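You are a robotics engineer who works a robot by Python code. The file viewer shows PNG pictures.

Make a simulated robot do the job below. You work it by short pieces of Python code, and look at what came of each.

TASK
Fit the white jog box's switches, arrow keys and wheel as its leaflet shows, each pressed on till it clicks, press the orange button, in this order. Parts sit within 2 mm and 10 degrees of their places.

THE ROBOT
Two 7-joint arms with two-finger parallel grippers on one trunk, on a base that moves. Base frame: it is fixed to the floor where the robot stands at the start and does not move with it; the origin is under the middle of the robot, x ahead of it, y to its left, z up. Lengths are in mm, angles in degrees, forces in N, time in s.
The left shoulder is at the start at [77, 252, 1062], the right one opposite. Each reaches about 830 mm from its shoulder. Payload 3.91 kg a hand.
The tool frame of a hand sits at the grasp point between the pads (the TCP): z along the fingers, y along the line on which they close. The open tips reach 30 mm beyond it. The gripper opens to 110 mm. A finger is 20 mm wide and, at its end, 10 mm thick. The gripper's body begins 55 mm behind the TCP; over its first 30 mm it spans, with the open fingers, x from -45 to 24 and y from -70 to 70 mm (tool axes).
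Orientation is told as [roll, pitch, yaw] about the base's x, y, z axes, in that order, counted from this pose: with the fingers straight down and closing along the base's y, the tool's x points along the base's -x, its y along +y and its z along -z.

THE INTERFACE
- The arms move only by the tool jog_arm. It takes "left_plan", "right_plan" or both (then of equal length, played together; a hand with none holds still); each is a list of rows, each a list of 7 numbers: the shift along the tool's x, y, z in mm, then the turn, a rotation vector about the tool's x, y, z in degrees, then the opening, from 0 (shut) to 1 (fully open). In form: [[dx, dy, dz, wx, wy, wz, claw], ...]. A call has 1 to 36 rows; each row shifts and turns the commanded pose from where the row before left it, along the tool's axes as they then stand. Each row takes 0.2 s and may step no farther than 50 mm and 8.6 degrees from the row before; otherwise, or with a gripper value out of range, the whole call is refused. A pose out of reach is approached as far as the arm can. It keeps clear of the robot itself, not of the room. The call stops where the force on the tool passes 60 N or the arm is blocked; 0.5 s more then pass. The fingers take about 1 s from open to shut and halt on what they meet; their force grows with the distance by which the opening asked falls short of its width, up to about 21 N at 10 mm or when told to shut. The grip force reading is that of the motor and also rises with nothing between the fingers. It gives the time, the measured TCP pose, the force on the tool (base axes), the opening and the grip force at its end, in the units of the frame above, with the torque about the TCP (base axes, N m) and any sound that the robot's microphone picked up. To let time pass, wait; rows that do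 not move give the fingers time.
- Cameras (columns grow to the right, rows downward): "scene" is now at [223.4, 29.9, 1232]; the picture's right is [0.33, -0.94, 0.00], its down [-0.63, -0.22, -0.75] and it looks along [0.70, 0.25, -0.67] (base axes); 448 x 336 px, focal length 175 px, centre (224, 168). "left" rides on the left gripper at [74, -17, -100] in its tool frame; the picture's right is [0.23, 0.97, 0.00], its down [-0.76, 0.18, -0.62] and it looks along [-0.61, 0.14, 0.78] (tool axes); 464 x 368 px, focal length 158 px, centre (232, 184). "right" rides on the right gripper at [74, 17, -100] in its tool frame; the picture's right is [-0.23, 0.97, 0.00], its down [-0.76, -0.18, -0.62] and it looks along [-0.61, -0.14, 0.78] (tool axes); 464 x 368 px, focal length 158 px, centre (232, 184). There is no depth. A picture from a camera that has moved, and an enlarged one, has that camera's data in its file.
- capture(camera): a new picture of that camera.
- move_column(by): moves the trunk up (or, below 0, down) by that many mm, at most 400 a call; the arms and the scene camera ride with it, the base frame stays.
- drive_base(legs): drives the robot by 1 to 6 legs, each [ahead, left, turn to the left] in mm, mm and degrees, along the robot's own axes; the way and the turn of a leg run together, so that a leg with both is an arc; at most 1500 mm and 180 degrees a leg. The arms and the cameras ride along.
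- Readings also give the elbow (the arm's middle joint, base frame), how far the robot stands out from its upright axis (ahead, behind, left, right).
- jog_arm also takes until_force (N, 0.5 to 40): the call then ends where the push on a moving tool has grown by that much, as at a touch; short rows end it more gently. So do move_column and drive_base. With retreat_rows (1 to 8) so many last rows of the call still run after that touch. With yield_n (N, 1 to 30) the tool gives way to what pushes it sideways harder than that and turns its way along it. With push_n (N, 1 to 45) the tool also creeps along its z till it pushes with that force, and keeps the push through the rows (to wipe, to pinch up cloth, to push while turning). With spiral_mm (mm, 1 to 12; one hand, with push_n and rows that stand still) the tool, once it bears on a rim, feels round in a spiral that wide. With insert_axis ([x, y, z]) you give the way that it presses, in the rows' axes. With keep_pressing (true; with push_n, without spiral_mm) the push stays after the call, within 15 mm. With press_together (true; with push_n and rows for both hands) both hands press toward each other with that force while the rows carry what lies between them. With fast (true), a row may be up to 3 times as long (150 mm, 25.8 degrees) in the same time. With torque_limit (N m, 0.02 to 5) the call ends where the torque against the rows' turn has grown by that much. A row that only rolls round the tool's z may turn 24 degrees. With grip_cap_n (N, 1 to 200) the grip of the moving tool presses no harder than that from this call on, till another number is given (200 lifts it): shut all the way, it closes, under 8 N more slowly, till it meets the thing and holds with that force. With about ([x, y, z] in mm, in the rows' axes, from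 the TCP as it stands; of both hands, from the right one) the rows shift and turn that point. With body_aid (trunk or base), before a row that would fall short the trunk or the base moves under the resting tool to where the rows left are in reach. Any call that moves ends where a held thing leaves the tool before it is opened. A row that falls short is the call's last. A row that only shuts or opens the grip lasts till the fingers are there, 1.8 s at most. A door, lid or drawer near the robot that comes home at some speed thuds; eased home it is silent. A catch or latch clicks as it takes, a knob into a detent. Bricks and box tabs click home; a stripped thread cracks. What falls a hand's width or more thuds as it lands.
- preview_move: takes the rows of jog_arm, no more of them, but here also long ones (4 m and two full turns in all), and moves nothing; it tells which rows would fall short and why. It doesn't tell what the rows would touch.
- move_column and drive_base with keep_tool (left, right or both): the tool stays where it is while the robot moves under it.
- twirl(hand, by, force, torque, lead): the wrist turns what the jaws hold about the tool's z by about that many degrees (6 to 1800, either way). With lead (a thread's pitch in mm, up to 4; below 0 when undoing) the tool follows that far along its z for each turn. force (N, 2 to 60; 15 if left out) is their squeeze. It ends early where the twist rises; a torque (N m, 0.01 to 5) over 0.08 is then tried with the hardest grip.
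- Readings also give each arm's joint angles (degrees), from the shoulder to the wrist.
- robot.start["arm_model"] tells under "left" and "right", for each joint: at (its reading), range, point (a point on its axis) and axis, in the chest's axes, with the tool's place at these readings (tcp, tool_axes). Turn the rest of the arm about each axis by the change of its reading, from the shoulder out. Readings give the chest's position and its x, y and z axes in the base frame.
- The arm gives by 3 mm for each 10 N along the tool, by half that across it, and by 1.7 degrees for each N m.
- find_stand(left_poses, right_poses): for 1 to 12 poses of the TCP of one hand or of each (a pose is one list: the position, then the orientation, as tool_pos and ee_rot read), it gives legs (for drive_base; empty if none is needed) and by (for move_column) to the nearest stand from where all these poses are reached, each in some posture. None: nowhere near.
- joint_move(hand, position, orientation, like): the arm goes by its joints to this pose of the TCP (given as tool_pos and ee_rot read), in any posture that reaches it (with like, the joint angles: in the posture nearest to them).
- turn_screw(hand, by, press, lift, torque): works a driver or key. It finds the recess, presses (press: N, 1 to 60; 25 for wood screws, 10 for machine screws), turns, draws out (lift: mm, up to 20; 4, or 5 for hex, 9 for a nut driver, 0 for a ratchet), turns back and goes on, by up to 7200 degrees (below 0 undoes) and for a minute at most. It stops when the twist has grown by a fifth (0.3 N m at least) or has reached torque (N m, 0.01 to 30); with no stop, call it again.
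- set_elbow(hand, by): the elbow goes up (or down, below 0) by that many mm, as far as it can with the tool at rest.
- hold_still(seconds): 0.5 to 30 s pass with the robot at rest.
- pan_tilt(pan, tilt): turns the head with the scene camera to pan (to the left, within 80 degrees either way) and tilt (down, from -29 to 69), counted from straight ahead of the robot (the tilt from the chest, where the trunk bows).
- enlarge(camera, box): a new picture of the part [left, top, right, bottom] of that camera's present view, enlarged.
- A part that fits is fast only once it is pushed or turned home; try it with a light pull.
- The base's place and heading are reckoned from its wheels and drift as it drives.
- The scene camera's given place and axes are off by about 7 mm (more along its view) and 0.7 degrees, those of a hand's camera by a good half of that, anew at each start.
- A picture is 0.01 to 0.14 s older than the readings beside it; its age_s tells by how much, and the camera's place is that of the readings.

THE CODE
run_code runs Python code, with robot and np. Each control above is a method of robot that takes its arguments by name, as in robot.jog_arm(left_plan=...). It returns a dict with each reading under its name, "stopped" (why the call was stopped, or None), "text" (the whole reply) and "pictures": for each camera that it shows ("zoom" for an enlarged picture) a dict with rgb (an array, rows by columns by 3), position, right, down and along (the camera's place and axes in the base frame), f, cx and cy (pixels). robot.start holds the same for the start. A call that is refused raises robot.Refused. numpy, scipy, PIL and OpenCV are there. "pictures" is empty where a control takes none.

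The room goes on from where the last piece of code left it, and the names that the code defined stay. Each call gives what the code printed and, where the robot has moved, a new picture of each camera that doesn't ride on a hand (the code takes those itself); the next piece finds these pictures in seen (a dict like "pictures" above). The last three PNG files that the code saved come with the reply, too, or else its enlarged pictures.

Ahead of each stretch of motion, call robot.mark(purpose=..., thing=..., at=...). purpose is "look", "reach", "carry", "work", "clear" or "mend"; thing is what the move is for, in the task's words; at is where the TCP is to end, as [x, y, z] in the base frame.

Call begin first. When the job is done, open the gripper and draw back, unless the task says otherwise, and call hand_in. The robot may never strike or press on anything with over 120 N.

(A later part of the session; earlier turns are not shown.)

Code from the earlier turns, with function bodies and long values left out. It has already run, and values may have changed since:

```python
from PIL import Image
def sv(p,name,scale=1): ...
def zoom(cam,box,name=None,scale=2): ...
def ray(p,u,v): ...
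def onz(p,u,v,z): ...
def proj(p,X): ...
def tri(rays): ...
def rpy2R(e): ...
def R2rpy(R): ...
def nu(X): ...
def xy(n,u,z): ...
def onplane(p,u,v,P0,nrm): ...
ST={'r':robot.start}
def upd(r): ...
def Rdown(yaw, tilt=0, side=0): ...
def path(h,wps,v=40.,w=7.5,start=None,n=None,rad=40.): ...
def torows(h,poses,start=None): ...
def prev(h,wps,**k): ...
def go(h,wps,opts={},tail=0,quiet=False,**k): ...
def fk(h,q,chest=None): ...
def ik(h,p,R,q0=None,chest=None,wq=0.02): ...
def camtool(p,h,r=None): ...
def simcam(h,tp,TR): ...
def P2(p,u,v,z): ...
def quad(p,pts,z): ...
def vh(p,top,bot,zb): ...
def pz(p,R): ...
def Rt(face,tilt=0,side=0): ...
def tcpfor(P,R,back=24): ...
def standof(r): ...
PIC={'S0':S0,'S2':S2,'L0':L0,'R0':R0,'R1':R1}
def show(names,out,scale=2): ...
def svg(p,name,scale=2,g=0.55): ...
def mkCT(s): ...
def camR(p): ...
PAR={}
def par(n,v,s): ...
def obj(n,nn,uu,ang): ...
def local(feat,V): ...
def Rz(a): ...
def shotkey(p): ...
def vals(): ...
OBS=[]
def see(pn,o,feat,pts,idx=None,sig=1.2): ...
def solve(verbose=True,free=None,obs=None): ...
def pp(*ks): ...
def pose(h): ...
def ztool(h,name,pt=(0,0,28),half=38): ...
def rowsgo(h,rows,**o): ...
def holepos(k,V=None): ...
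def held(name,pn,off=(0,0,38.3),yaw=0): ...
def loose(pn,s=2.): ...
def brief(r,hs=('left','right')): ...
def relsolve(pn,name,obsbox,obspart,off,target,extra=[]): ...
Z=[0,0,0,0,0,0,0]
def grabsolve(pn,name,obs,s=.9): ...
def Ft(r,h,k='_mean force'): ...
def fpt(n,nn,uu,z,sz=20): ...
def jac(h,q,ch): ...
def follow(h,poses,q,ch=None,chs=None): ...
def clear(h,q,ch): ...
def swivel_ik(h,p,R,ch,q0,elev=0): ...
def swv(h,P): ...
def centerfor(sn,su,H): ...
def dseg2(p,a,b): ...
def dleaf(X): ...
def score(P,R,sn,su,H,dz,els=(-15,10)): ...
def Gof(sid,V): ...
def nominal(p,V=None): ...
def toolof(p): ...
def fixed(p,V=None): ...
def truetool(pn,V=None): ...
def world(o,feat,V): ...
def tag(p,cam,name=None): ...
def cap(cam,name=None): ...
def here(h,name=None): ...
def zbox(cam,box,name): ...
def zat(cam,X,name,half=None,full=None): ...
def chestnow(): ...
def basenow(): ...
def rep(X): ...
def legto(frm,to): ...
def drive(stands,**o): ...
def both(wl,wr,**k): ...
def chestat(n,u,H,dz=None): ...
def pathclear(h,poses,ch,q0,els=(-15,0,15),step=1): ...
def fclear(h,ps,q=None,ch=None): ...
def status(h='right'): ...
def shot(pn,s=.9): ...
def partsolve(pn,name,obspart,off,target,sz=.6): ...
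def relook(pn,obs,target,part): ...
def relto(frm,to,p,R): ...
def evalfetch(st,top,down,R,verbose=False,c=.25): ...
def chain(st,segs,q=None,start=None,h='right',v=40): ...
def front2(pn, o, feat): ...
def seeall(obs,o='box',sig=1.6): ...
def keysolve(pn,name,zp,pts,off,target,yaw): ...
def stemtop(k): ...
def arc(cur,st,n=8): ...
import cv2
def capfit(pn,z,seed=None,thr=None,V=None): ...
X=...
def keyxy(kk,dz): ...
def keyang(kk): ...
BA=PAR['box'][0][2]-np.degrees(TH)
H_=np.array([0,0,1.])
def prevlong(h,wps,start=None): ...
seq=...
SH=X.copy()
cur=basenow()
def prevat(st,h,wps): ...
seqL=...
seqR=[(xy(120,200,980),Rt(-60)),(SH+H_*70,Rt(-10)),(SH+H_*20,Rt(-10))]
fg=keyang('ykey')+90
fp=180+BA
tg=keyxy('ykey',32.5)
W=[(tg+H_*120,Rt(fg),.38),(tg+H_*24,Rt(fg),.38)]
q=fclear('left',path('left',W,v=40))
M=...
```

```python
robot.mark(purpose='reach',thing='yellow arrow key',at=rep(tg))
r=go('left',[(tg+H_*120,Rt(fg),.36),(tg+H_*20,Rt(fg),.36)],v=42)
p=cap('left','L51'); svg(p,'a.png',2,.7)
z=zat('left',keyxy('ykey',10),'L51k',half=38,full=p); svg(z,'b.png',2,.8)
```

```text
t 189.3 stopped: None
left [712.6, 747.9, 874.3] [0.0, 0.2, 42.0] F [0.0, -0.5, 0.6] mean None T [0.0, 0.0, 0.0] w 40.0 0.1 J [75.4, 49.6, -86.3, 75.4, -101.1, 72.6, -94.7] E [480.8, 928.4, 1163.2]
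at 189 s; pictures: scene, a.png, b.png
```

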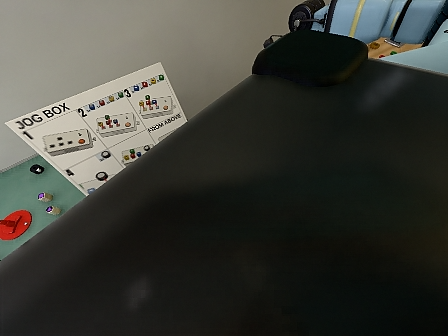

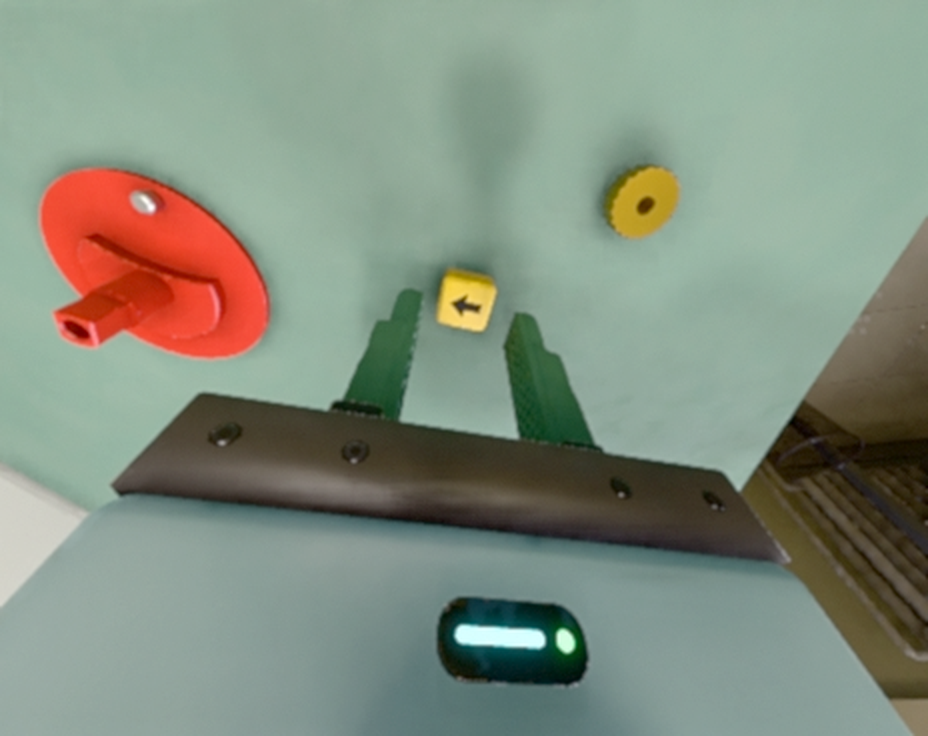

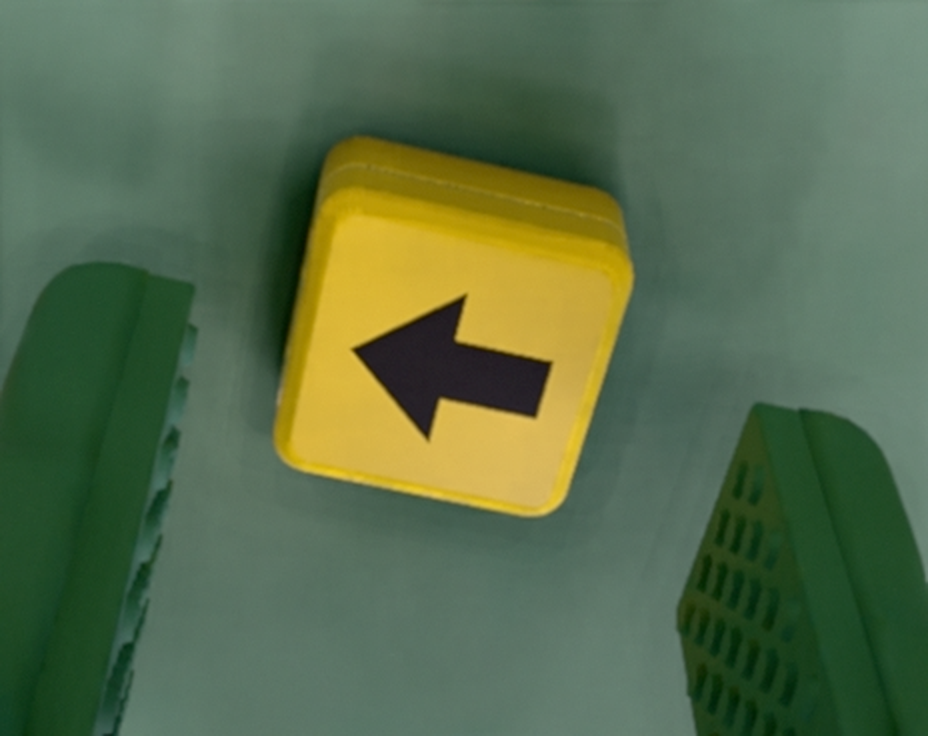

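```python
d=grabsolve('L51k','ykey',[('L51k','arrow',[(352,349),(468,292),(429,443),(553,362),(537,418)])])
print(PAR[shotkey(PIC['L51k'])][0])
tp,R=toolof(PIC['L51k']); print(nu(tp),nu(pose('left')[0]))
# scale check of height
f=fixed(PIC['L51k'])
for zz in (830,831.8,833.5):
    P=np.array([onz(f,u/2,v/2,zz) for u,v in [(352,349),(468,292),(429,443),(553,362),(537,418)]]); print(zz,np.linalg.norm(P[0]-P[3:].mean(0)).round(2),np.linalg.norm(P[1]-P[2]).round(2))
print(PAR['arrow'][0])
```

```text
res px: [('L50y', 'arrow', 1.6), ('L51k', 'arrow', 2.8)]
tool [709.37 747.52 872.77] [ 0.01  0.16 41.88] part base in tool [ 1.68 -0.34 52.89] part yaw -48.07362796759538 tool yaw diff 0.044936932234691085
[ 1.06  0.9  -1.13 -0.02  0.02  0.  ]
[208.54 723.7  871.3 ] [208.54 723.7  871.3 ]
830 15.91 13.69
831.8 15.71 13.52
833.5 15.52 13.35
[ 8.36  0.14  6.92 -7.97  2.73 11.95]
at 189 s; pictures: none, as the robot has not moved
```

```python
for o in OBS:
    if o[2]=='arrow':
        f=fixed(PIC[o[0]]); P=np.zeros((5,3)); 
        if len(o[3])<5: continue
        for i,(u,v) in zip(o[3],o[4]): P[i]=onz(f,u,v,831.8)
        print(o[0],o[1],'len',np.linalg.norm(P[0]-P[3:].mean(0)).round(2),'barbs',np.linalg.norm(P[1]-P[2]).round(2),'tail',np.linalg.norm(P[3]-P[4]).round(2),'dist',np.linalg.norm(f['position']-P[0]).round(0))
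# rectified view of the key top
def rect(pn,C,ang,half=18,res=20,z=None):
    f=fixed(PIC[pn]); n=int(2*half*res); a=(np.arange(n)+.5)/res-half; A,B=np.meshgrid(a,-a); Rm=Rz(ang)
    X=C+A[...,None]*Rm[:,0]+B[...,None]*Rm[:,1]; D=X-f['position']; zc=D@f['along']; u=f['cx']+f['f']*(D@f['right'])/zc; v=f['cy']+f['f']*(D@f['down'])/zc
    im=cv2.remap(np.ascontiguousarray(PIC[pn]['rgb']),(u-.5).astype(np.float32),(v-.5).astype(np.float32),cv2.INTER_CUBIC)
    im=((im/255.)**.7*255).astype(np.uint8)
    for t in (-13,0,13):
        k=int((t+half)*res); im[k,::6]=255; im[::6,k]=255
    return im
v=PAR['ykey'][0]; a=rect('L51k',np.array([v[0],v[1],831.8]),v[2])
v=PAR['bkey'][0]; b=rect('R23g',np.array([v[0],v[1],831.8]),v[2])
Image.fromarray(np.concatenate([a,b],1)).save('a.png')
```

```text
L0rk rkey len 16.15 barbs 13.64 tail 5.38 dist 428.0
L1rk rkey len 16.39 barbs 13.8 tail 5.52 dist 290.0
S5k rkey len 16.18 barbs 13.81 tail 5.3 dist 483.0
S5k gkey len 16.43 barbs 13.81 tail 5.24 dist 443.0
Z4 bkey len 16.22 barbs 13.53 tail 5.58 dist 398.0
R3k gkey len 16.83 barbs 14.08 tail 5.6 dist 547.0
R3k rkey len 17.0 barbs 14.82 tail 5.98 dist 547.0
R12k bkey len 16.53 barbs 14.09 tail 5.85 dist 493.0
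R22k bkey len 16.34 barbs 14.26 tail 5.35 dist 444.0
R23g bkey len 16.27 barbs 14.08 tail 5.46 dist 148.0
R46y ykey len 15.8 barbs 13.02 tail 4.65 dist 529.0
S50b ykey len 14.42 barbs 14.79 tail 5.39 dist 1075.0
L50y ykey len 15.08 barbs 12.07 tail 4.44 dist 563.0
L51k ykey len 15.71 barbs 13.52 tail 5.08 dist 155.0
at 189 s; pictures: a.png
```

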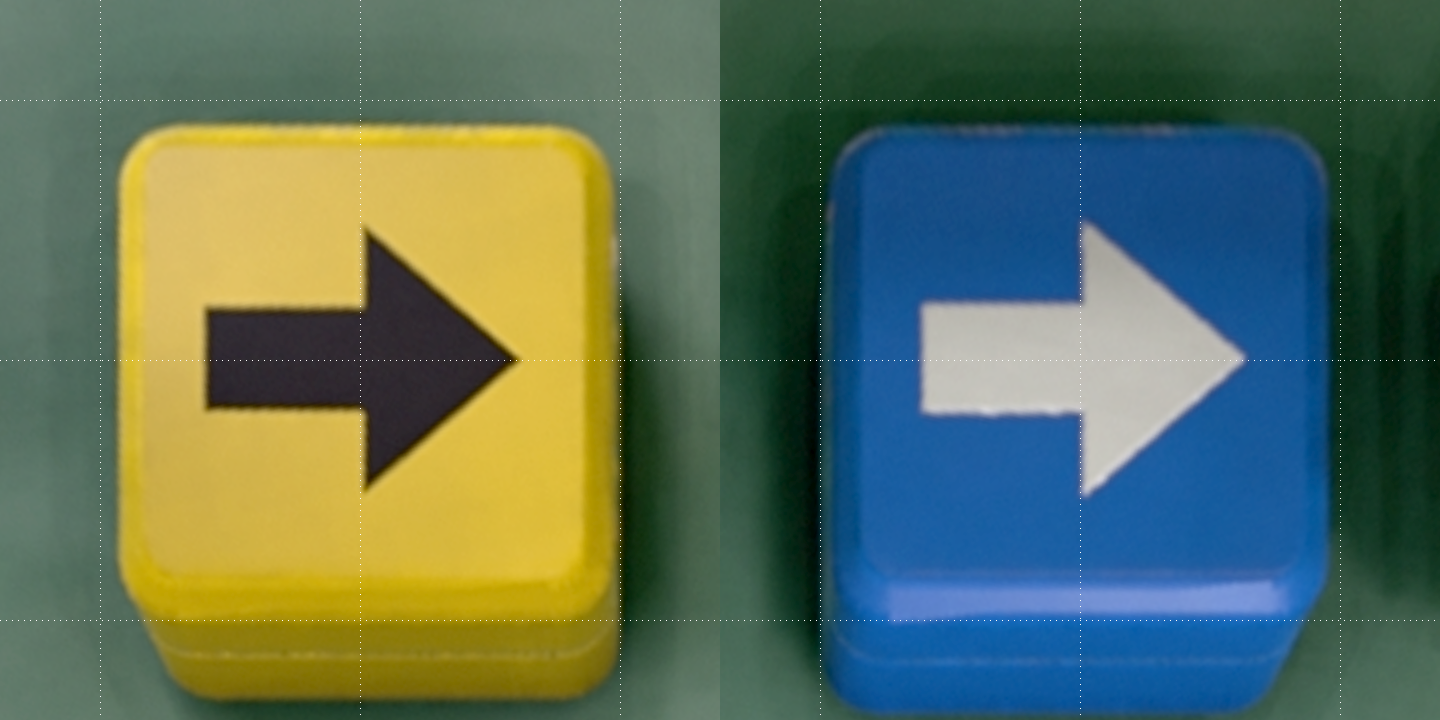

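```python
robot.mark(purpose='reach',thing='yellow arrow key',at=rep(tg))
r=rowsgo('left',[[1.1,-.3,11,0,0,0,.33],[.5,0,6.5,0,0,0,.3],[0,0,2.5,0,0,0,.29],[0,0,0,0,0,0,0]],grip_cap_n=200)
z=ztool('left','L52k',(0,0,24),38); svg(z,'a.png',2,.8)
```

```text
t 190.6 stopped: None
left [713.2, 748.0, 854.2] [0.0, 0.2, 42.0] F [0.1, 0.7, -0.3] mean None T [-0.03, -0.01, 0.03] w 24.1 21.4 J [75.1, 48.4, -88.6, 73.3, -100.7, 69.8, -95.0] E [487.2, 921.8, 1156.5]
at 191 s; pictures: scene, a.png
```

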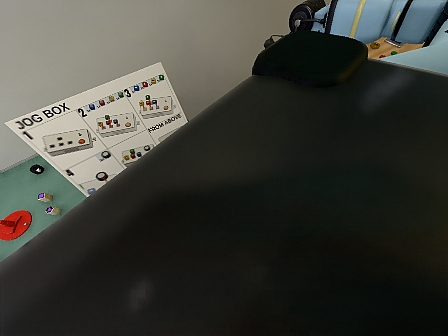

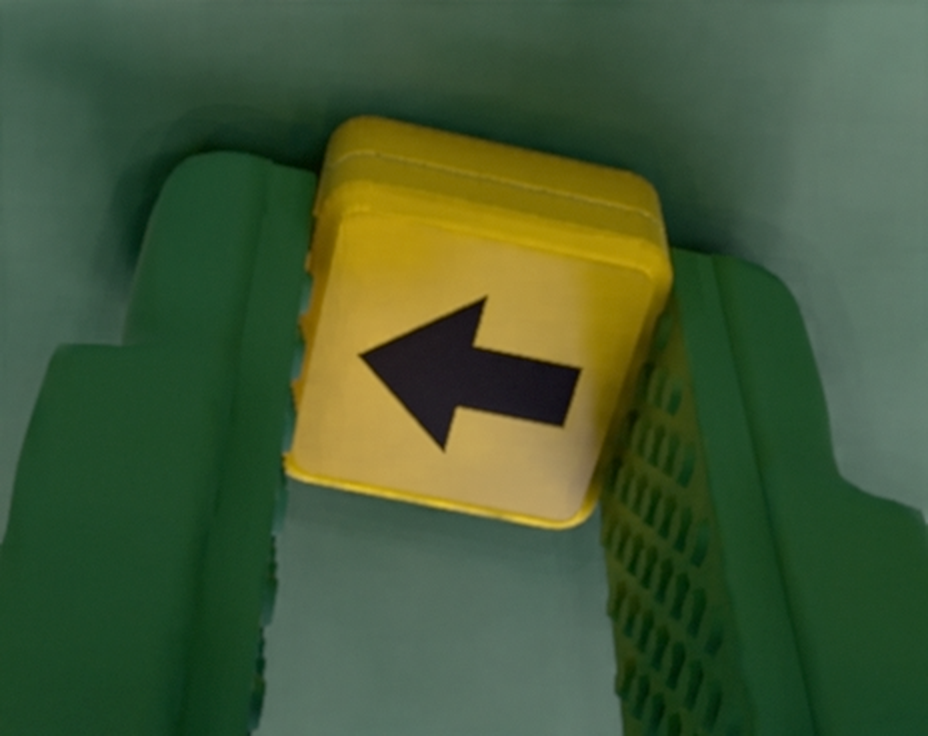

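```python
tp,R=pose('left')
T=stemtop('y'); fp=180+BA
robot.mark(purpose='carry',thing='yellow arrow key',at=rep(T+H_*27))
W=[(tp+H_*75,Rt(fg+12),0),(T+H_*62+[8,8,0],Rt(fp-4),0),(T+H_*43,Rt(fp),0)]
r=go('left',W,v=36)
p=cap('left','L53'); svg(p,'c.png',2,.8)
z=ztool('left','L53a',(0,0,34),38); svg(z,'a.png',2,.9)
z=zat('left',(stemtop('r')+stemtop('g'))/2-H_*8,'L53b',half=42,full=p); svg(z,'b.png',2,.9)
```

```text
t 194.6 stopped: None
left [569.3, 632.2, 925.6] [-0.3, 0.2, 154.6] F [-0.3, -0.2, -0.2] mean None T [0.02, 0.03, 0.01] w 24.1 21.0 J [73.6, 49.3, -82.7, 111.7, -110.1, 84.8, 53.1] E [480.6, 925.9, 1155.2]
at 195 s; pictures: scene, c.png, a.png, b.png
```

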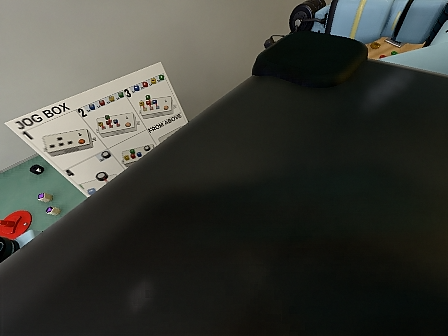

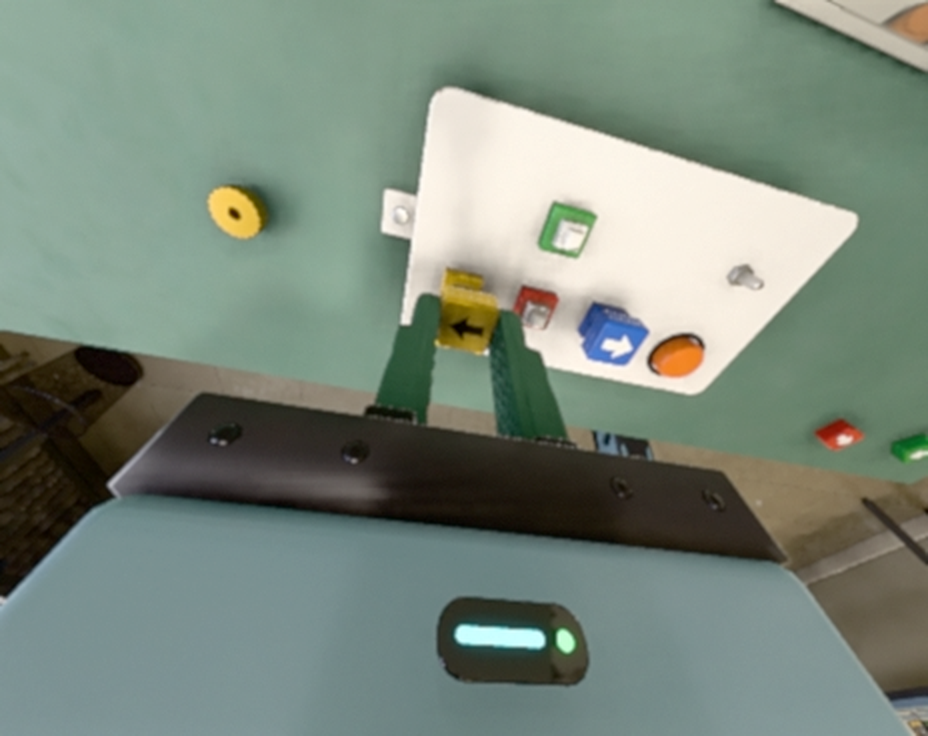

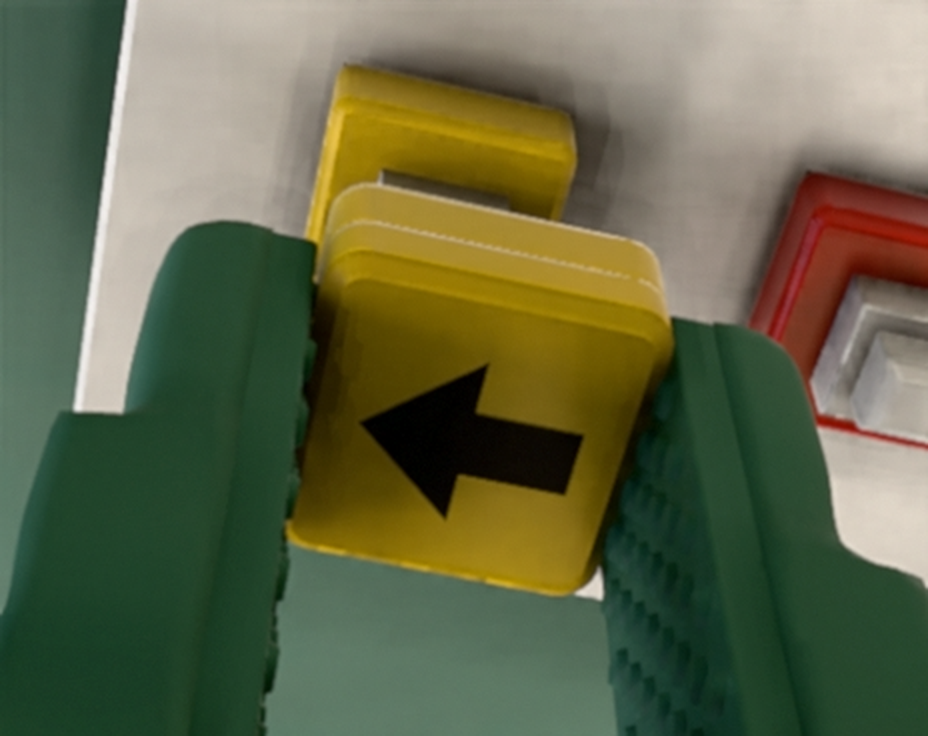

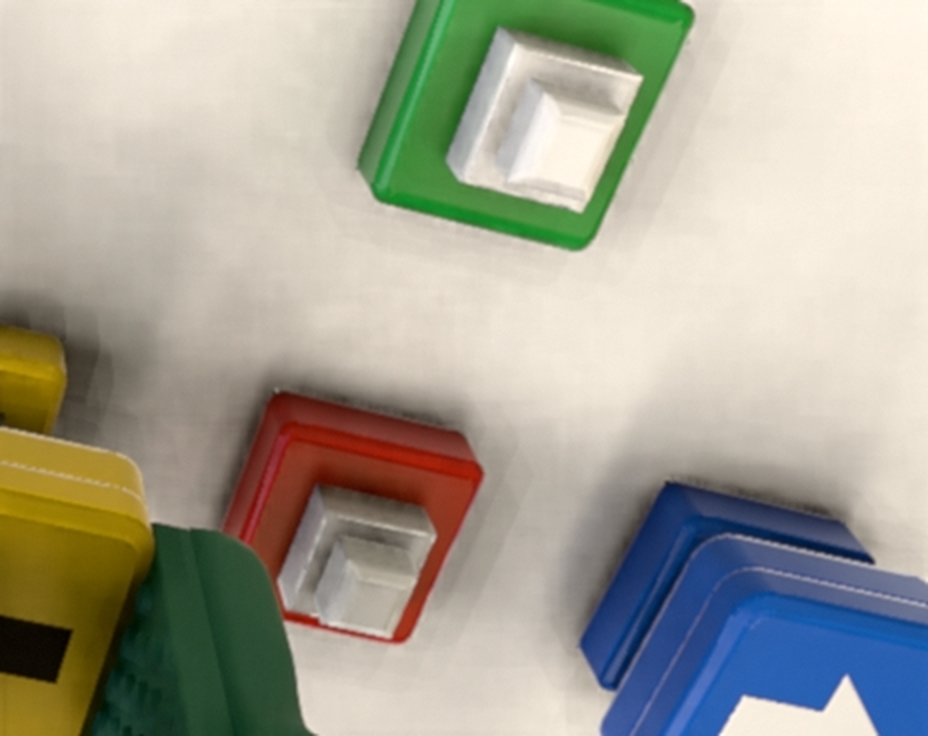

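```python
print(PAR['d_seat'],PAR['d_foot'])
from PIL import ImageDraw
def crop(pn,box,sc=4,g=.9,feats=(),o='box'):
    """box in 2x px; returns magnified crop with 2x-px ticks"""
    p=PIC[pn]; a=(np.asarray(p['rgb'])/255.)**g*255; im=Image.fromarray(a.astype(np.uint8))
    W_,Hh=(box[2]-box[0]),(box[3]-box[1]); im=im.resize((int(W_*sc),int(Hh*sc)),Image.BICUBIC,box=[b/2 for b in box]); d=ImageDraw.Draw(im); V=vals()
    for x in range(-(-box[0]//20)*20,box[2],20): d.line([((x-box[0])*sc,0),((x-box[0])*sc,8)],fill=(255,0,255)); d.text(((x-box[0])*sc+2,8),str(x),fill=(255,0,255))
    for y in range(-(-box[1]//20)*20,box[3],20): d.line([(0,(y-box[1])*sc),(8,(y-box[1])*sc)],fill=(255,0,255)); d.text((10,(y-box[1])*sc-5),str(y),fill=(255,0,255))
    for ft in feats:
        for u,v in proj(fixed(p,V),world(o,ft,V))*2:
            x,y=(u-box[0])*sc,(v-box[1])*sc; d.ellipse([x-2.5,y-2.5,x+2.5,y+2.5],fill=(0,90,255))
    return im
def sheet(ims,name):
    W_=sum(i.width for i in ims); Hh=max(i.height for i in ims); M=Image.new('RGB',(W_,Hh)); x=0
    for i in ims: M.paste(i,(x,0)); x+=i.width
    M.save(name)
obs=[('L53b','colg',[(515,42),(643,76),(584,213),(459,180)]),('L53b','cbg',[(498,27),(627,61)]),('L53b','colr',[(328,514),(438,538)]),('L53b','cbr',[(317,485),(424,507)]),('L53a','cby',[(381,170),(508,198)])]
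d=relook('L53a',obs,T,np.array([0,0,32.7])); print(PAR[shotkey(PIC['L53a'])][0])
sheet([crop('L53b',(430,10,660,230),3,1.6,['colg','cbg']),crop('L53b',(260,460,460,650),3,1.,['colr','cbr'])],'a.png')
sheet([crop('L53a',(300,50,600,250),4,.8,['coly','cby'])],'b.png')
```

```text
[array([15.04]), array([15.2]), array([1.])] [array([8.99, 5.56]), array([8.9, 5. ]), array([1., 1.])]
res px: [('L53b', 'colg', 1.3), ('L53b', 'cbg', 1.4), ('L53b', 'colr', 1.1), ('L53b', 'cbr', 1.0), ('L53a', 'cby', 0.4)]
target-part (tool) [-0.65 -2.79 10.93] yaw vs box 0.05405676262424208
[ 1.52  0.51 -0.62  0.    0.02  0.01]
at 195 s; pictures: a.png, b.png
```

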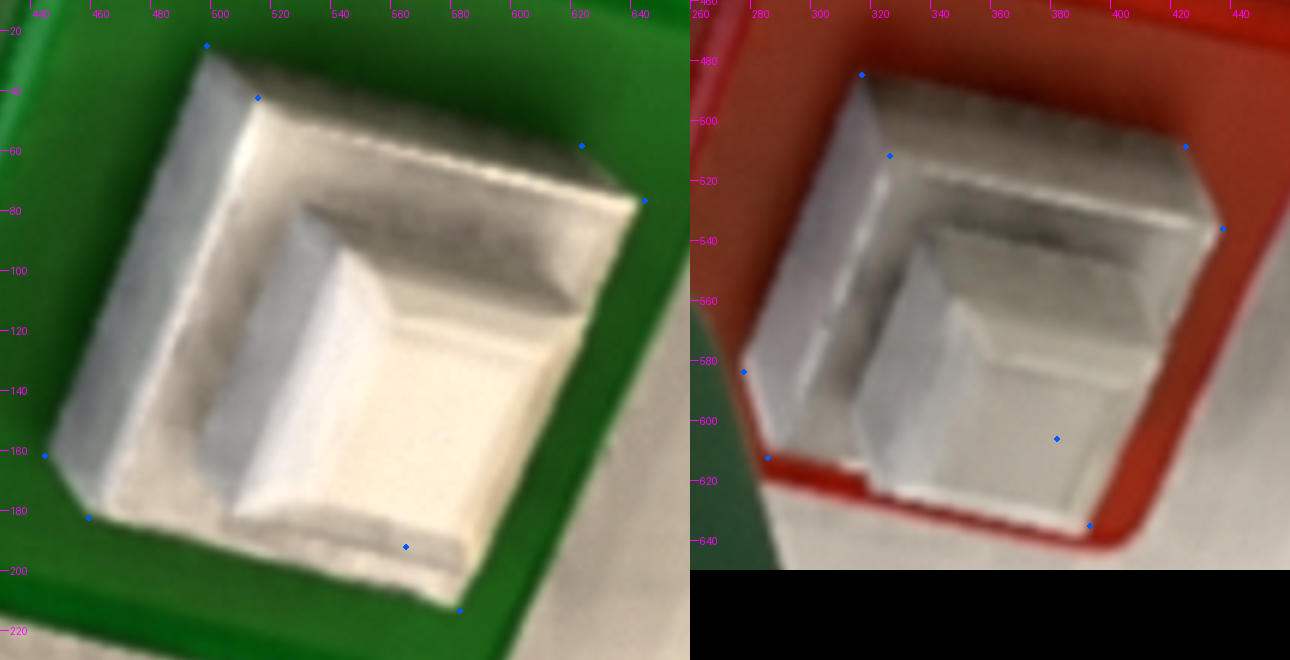

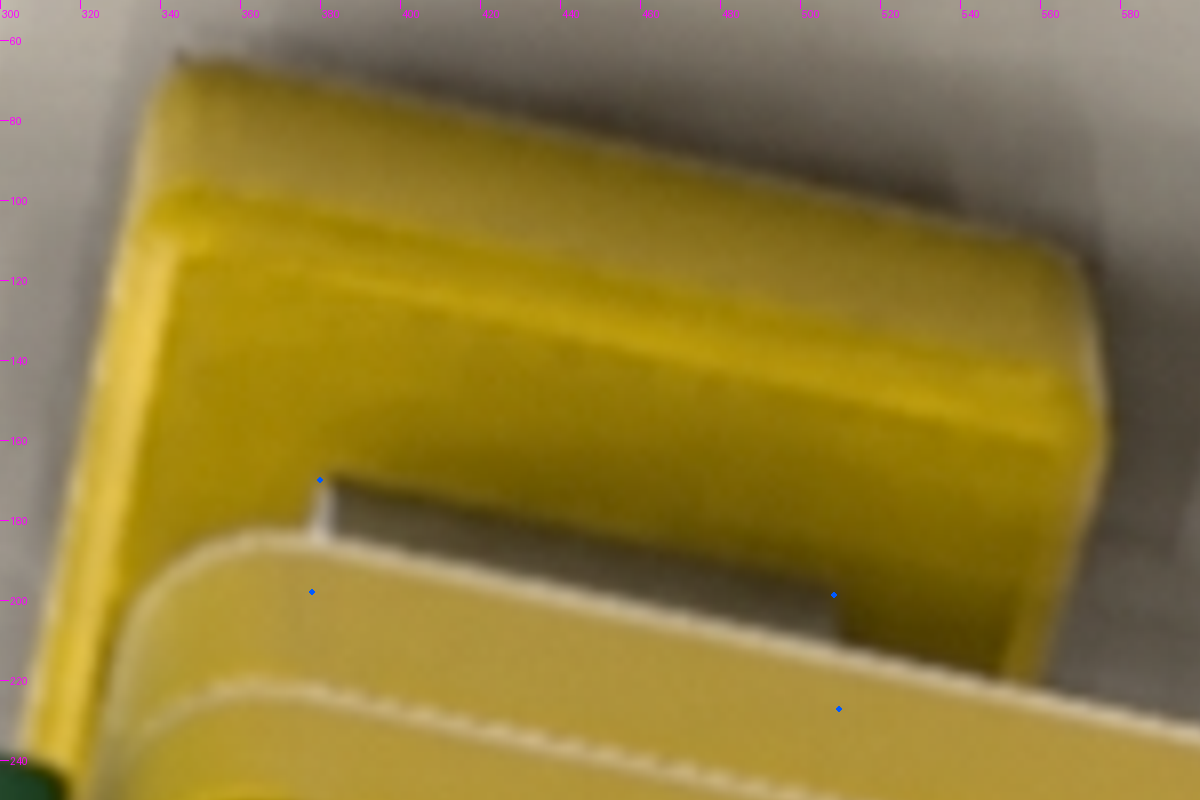

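```python
d,KEY,dy=keysolve('L53a','hk','L53a',[(360,423),(489,362),(446,520),(584,435),(566,494)],(0,0,32.8),T,-90)
print(dy)
# rectified check of the key top in the hand
tp,R=truetool('L53a'); C=tp+R@(KEY-[0,0,11.95])
Image.fromarray(rect('L53a',C,R2rpy(R)[2]-90)).save('a.png')
```

```text
res px: [('L53a', 'arrow', 2.7)]
tool [565.35 632.73 923.8 ] [ -0.16   0.14 154.35] key base in tool [ 0.9   0.12 33.39] arrow in box frame 90.3117808739249 tilt [-0.3  -0.18] 
 target-part (tool axes) [-1.55 -2.9  10.25]
0.31178087392490283
at 195 s; pictures: a.png
```

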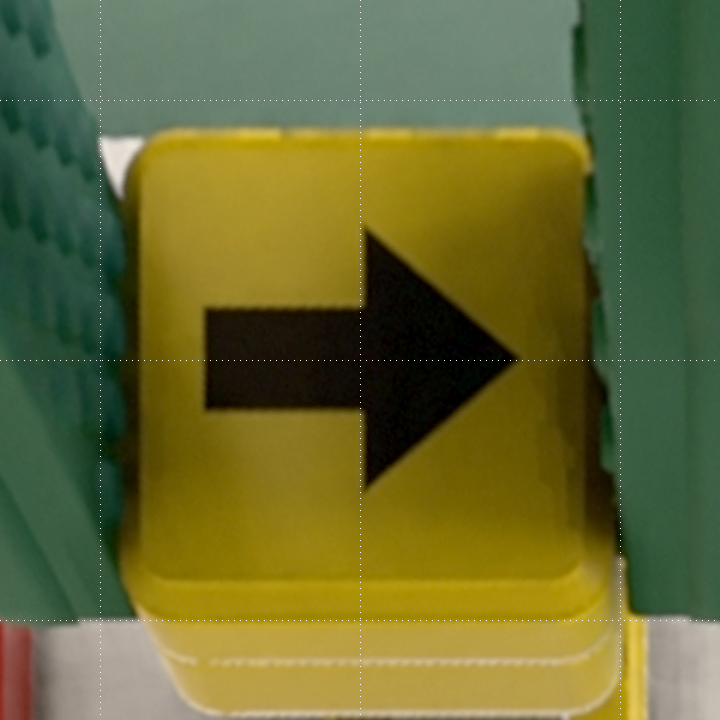

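```python
KEY=np.array([1.1,0.08,33.05])
robot.mark(purpose='carry',thing='yellow arrow key',at=rep(T+H_*30))
r=rowsgo('left',[[-1.2,-2.0,4,0,0,0,0],[-.55,-.85,3,0,0,0,0],[0,0,1.5,0,0,0,0]])
p=cap('left','L54')
z=ztool('left','L54a',(0,0,34),38); svg(z,'a.png',2,.9)
z=zat('left',(stemtop('r')+stemtop('g'))/2-H_*8+xy(4,0,0)-xy(0,0,0),'L54b',half=46,full=p); svg(z,'b.png',2,1.1)
```

```text
t 195.5 stopped: None
left [569.0, 634.7, 916.0] [-0.3, 0.2, 154.5] F [-0.5, 0.0, -0.8] mean None T [-0.01, 0.0, -0.01] w 24.1 20.8 J [72.7, 49.6, -83.1, 111.4, -111.0, 83.8, 52.7] E [479.1, 928.7, 1150.3]
at 196 s; pictures: scene, a.png, b.png
```

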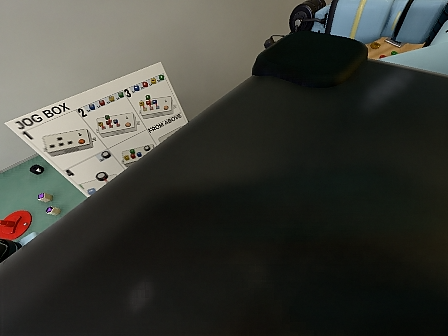

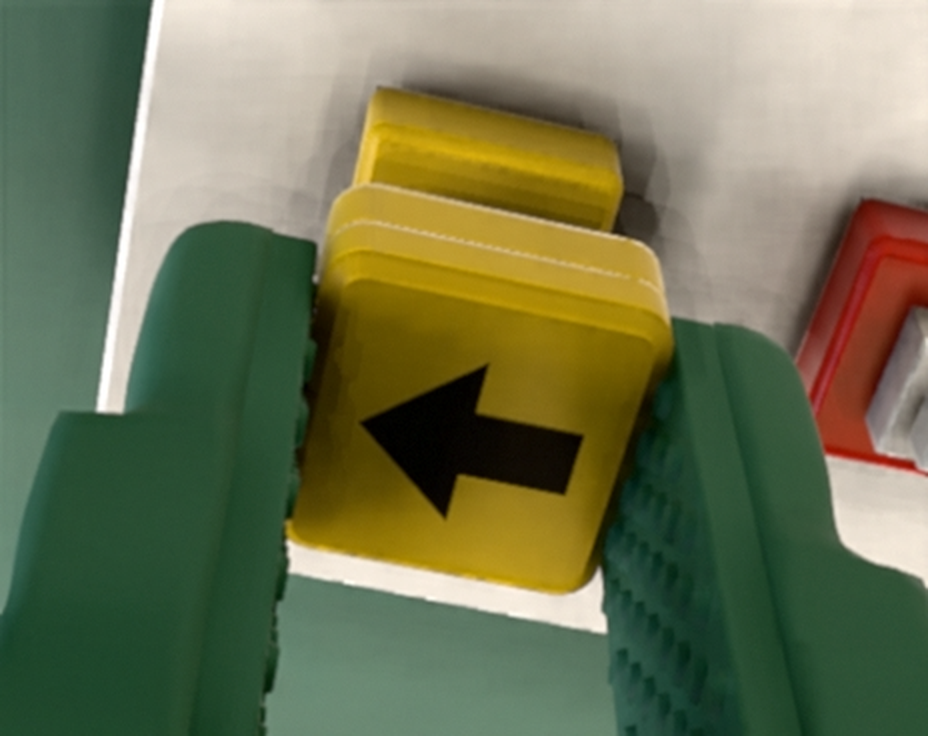

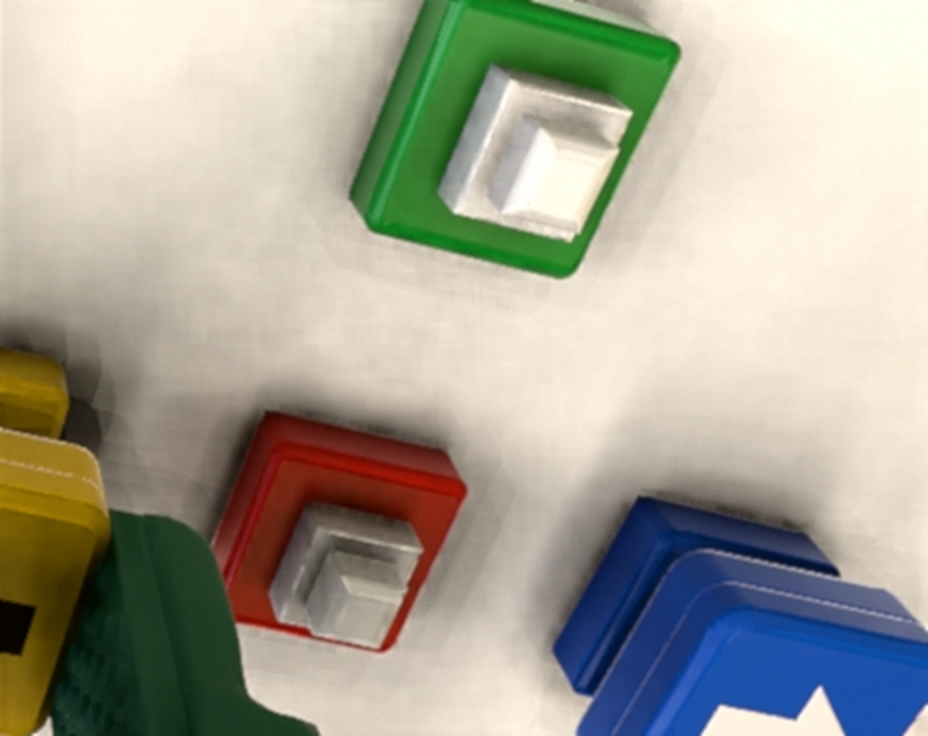

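```python
obs=[('L54b','colg',[(510,80),(633,112),(574,241),(453,212)]),('L54b','cbg',[(491,64),(614,96)]),('L54b','colr',[(317,530),(423,551)]),('L54b','cbr',[(305,502),(409,522)])]
d=relook('L54a',obs,T,KEY); print(PAR[shotkey(PIC['L54a'])][0])
sheet([crop('L54b',(420,40,660,260),3,1.6,['colg','cbg']),crop('L54b',(250,480,450,660),3,1.,['colr','cbr'])],'a.png')
sheet([crop('L54a',(340,60,660,260),2,.8,['coly','cby','holey']),crop('L53a',(300,40,620,240),2,.8,['coly','cby','holey'])],'b.png')
print(Ft(ST['r'],'left','_contact_force'))
```

```text
res px: [('L54b', 'colg', 1.4), ('L54b', 'cbg', 1.1), ('L54b', 'colr', 1.0), ('L54b', 'cbr', 1.1)]
target-part (tool) [ 0.42 -0.18  1.64] yaw vs box 0.014490939598942987
[ 1.22  1.67  0.54 -0.03  0.03 -0.  ]
[-0.45  0.22  0.8 ]
at 196 s; pictures: a.png, b.png
```

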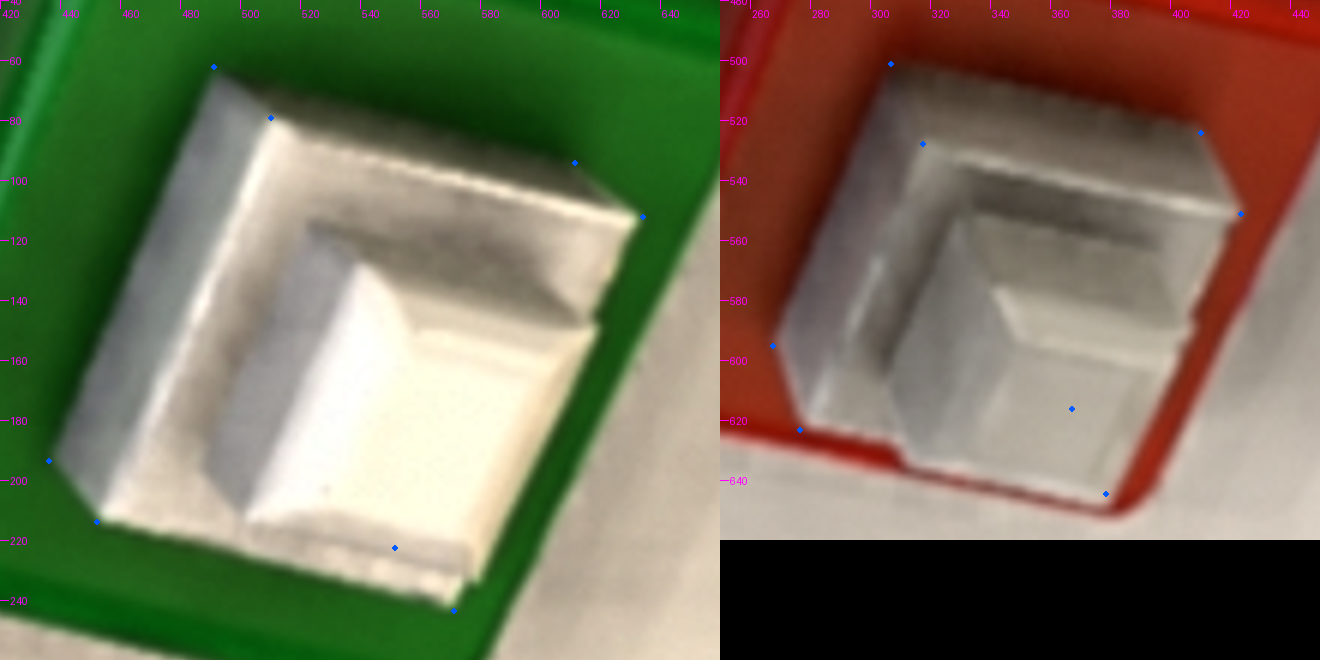

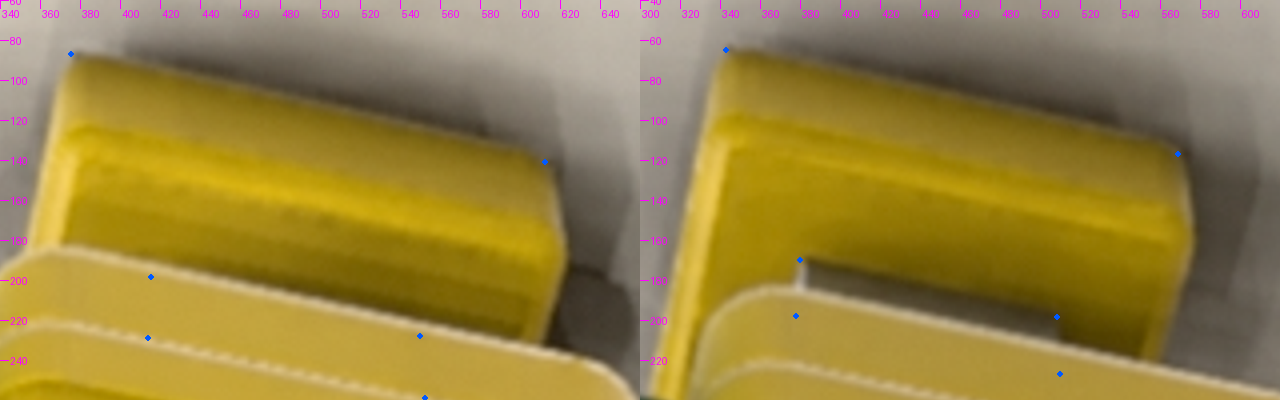

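```python
robot.mark(purpose='work',thing='yellow arrow key',at=rep(T+H_*22))
r=rowsgo('left',[[.4,-.12,1.5,0,0,0,0],[0,0,1.7,0,0,0,0],[0,0,1.6,0,0,0,0],Z,Z,Z]); print('tool F',Ft(r,'left'))
z=ztool('left','L55a',(0,0,34),38); svg(z,'a.png',2,.9)
```

```text
t 196.8 stopped: None
left [567.3, 637.4, 911.0] [-0.3, 0.3, 154.5] F [0.7, -0.9, 0.7] mean [1.24, -0.59, 0.91] T [-0.07, -0.05, 0.0] w 24.1 21.0 J [72.2, 49.6, -83.3, 111.1, -111.6, 83.2, 52.5] E [476.4, 926.4, 1149.0]
tool F [ 1.38 -0.01 -0.9 ]
at 197 s; pictures: scene, a.png
```

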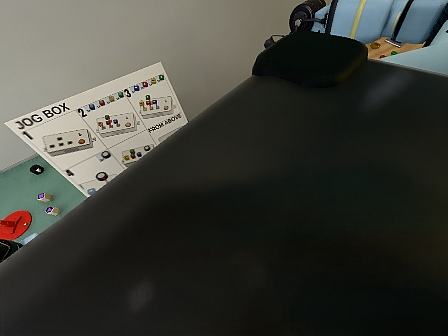

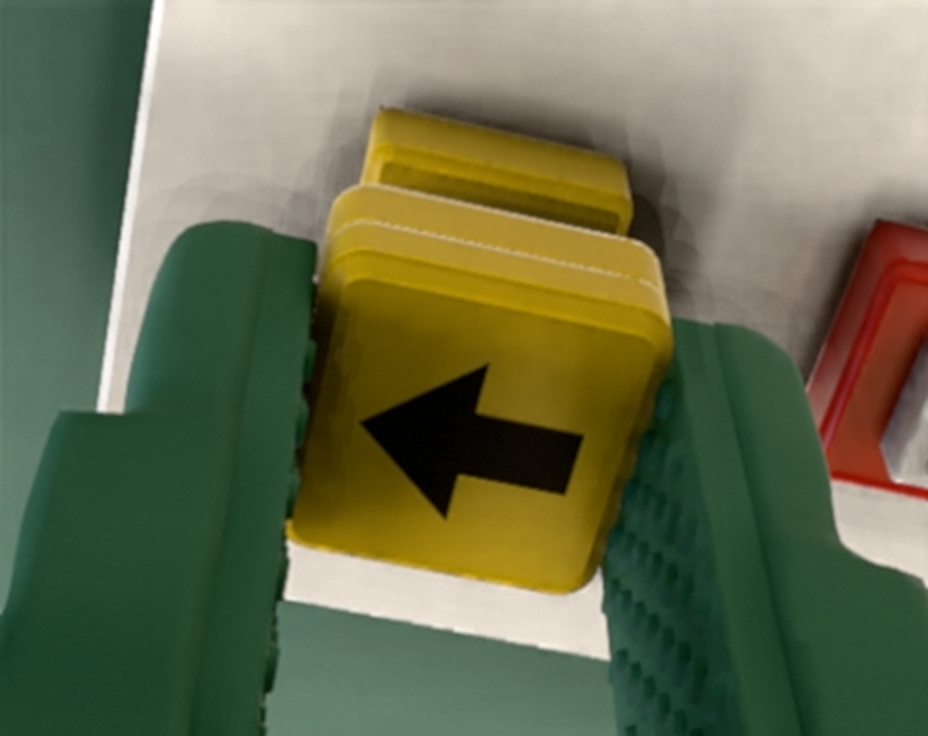

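```python
r=rowsgo('left',[[.35,0,1.5,0,0,0,0],[0,0,1.8,0,0,0,0],[0,0,1.8,0,0,0,0],[0,0,1.5,0,0,0,0],Z,Z,Z]); print('tool F',Ft(r,'left'),r.get('heard'))
z=ztool('left','L56a',(0,0,34),38); svg(z,'a.png',2,.9)
```

```text
t 198.3 stopped: None
left [568.6, 637.3, 905.8] [0.0, 0.1, 154.4] F [-1.7, -1.9, 4.2] mean [-2.22, -1.68, 4.02] T [-0.05, 0.07, 0.02] w 24.1 20.4 J [71.7, 49.3, -83.4, 110.2, -111.7, 82.6, 52.0] E [478.8, 929.6, 1146.7]
  >> heard: snap
tool F [-1.27  2.47 -4.02] snap
at 198 s; pictures: scene, a.png
```

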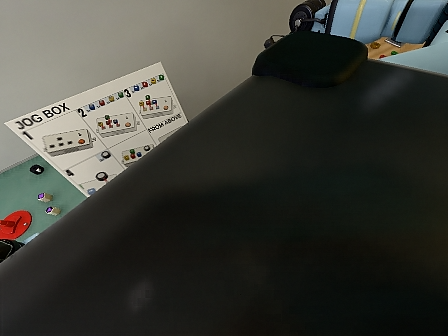

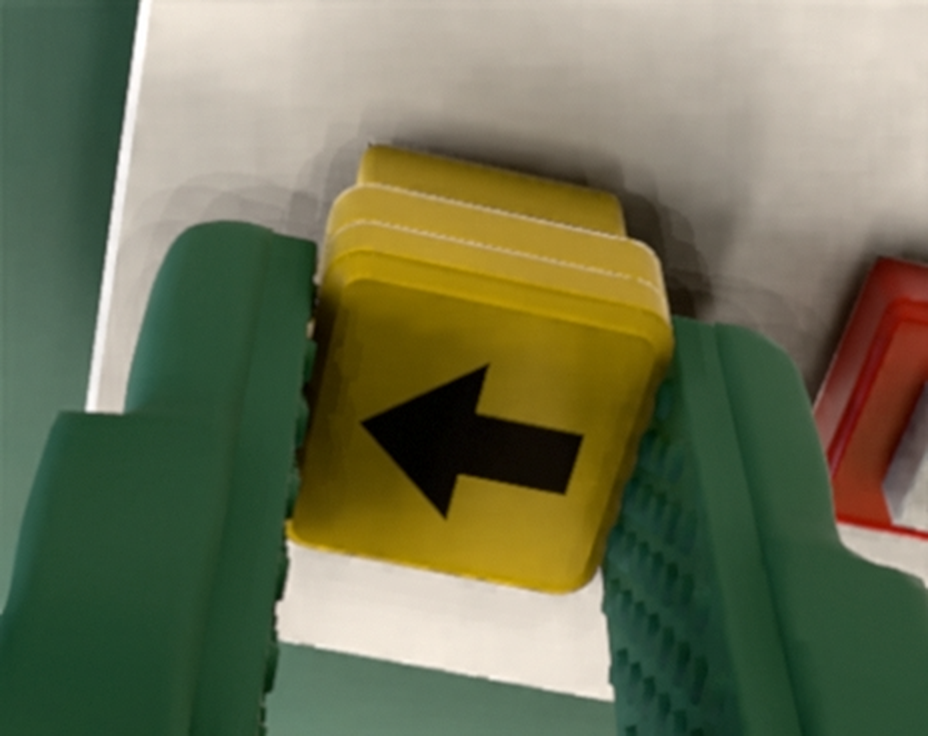

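```python
robot.mark(purpose='clear',thing='yellow arrow key',at=rep(T+H_*70))
r=rowsgo('left',[[-.25,.55,0,0,0,0,0],[0,0,0,0,0,0,.32]]); print('tool F',Ft(r,'left','_contact_force'),r.get('heard'))
z=ztool('left','L57a',(0,0,34),38); svg(z,'a.png',2,.9)
```

```text
t 199.1 stopped: None
left [570.5, 636.7, 906.4] [0.0, 0.1, 155.0] F [-0.3, -0.1, -0.2] mean None T [0.02, -0.01, -0.01] w 35.3 0.1 J [71.6, 49.3, -83.4, 110.0, -111.8, 82.6, 52.4] E [479.0, 926.5, 1145.0]
tool F [-0.23  0.22  0.2 ] None
at 199 s; pictures: scene, a.png
```

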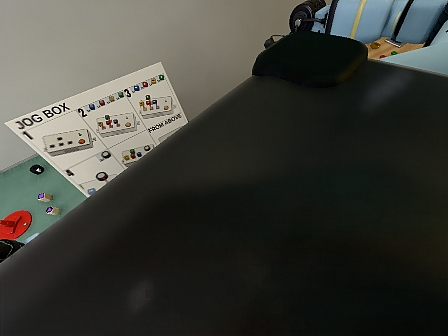

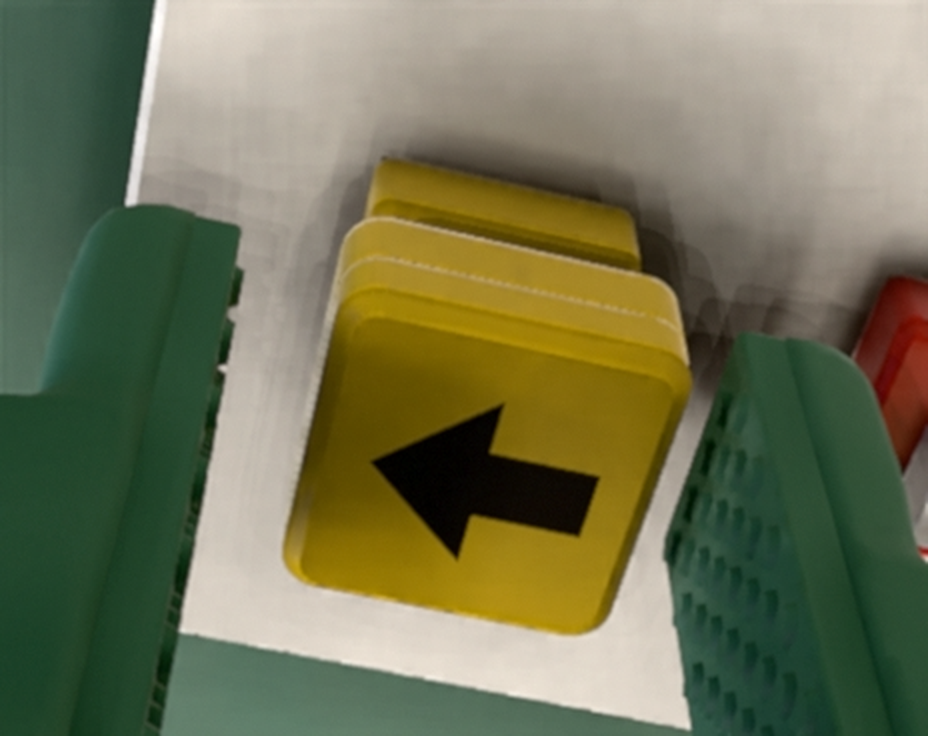

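```python
p=cap('left','L57')
z=zat('left',(stemtop('r')+stemtop('g'))/2-H_*6,'L57b',half=50,full=p); svg(z,'a.png',2,1.1)
z=zat('left',stemtop('b')+H_*3,'L57c',half=38,full=p); svg(z,'b.png',2,1.)
```

```text
at 199 s; pictures: a.png, b.png
```

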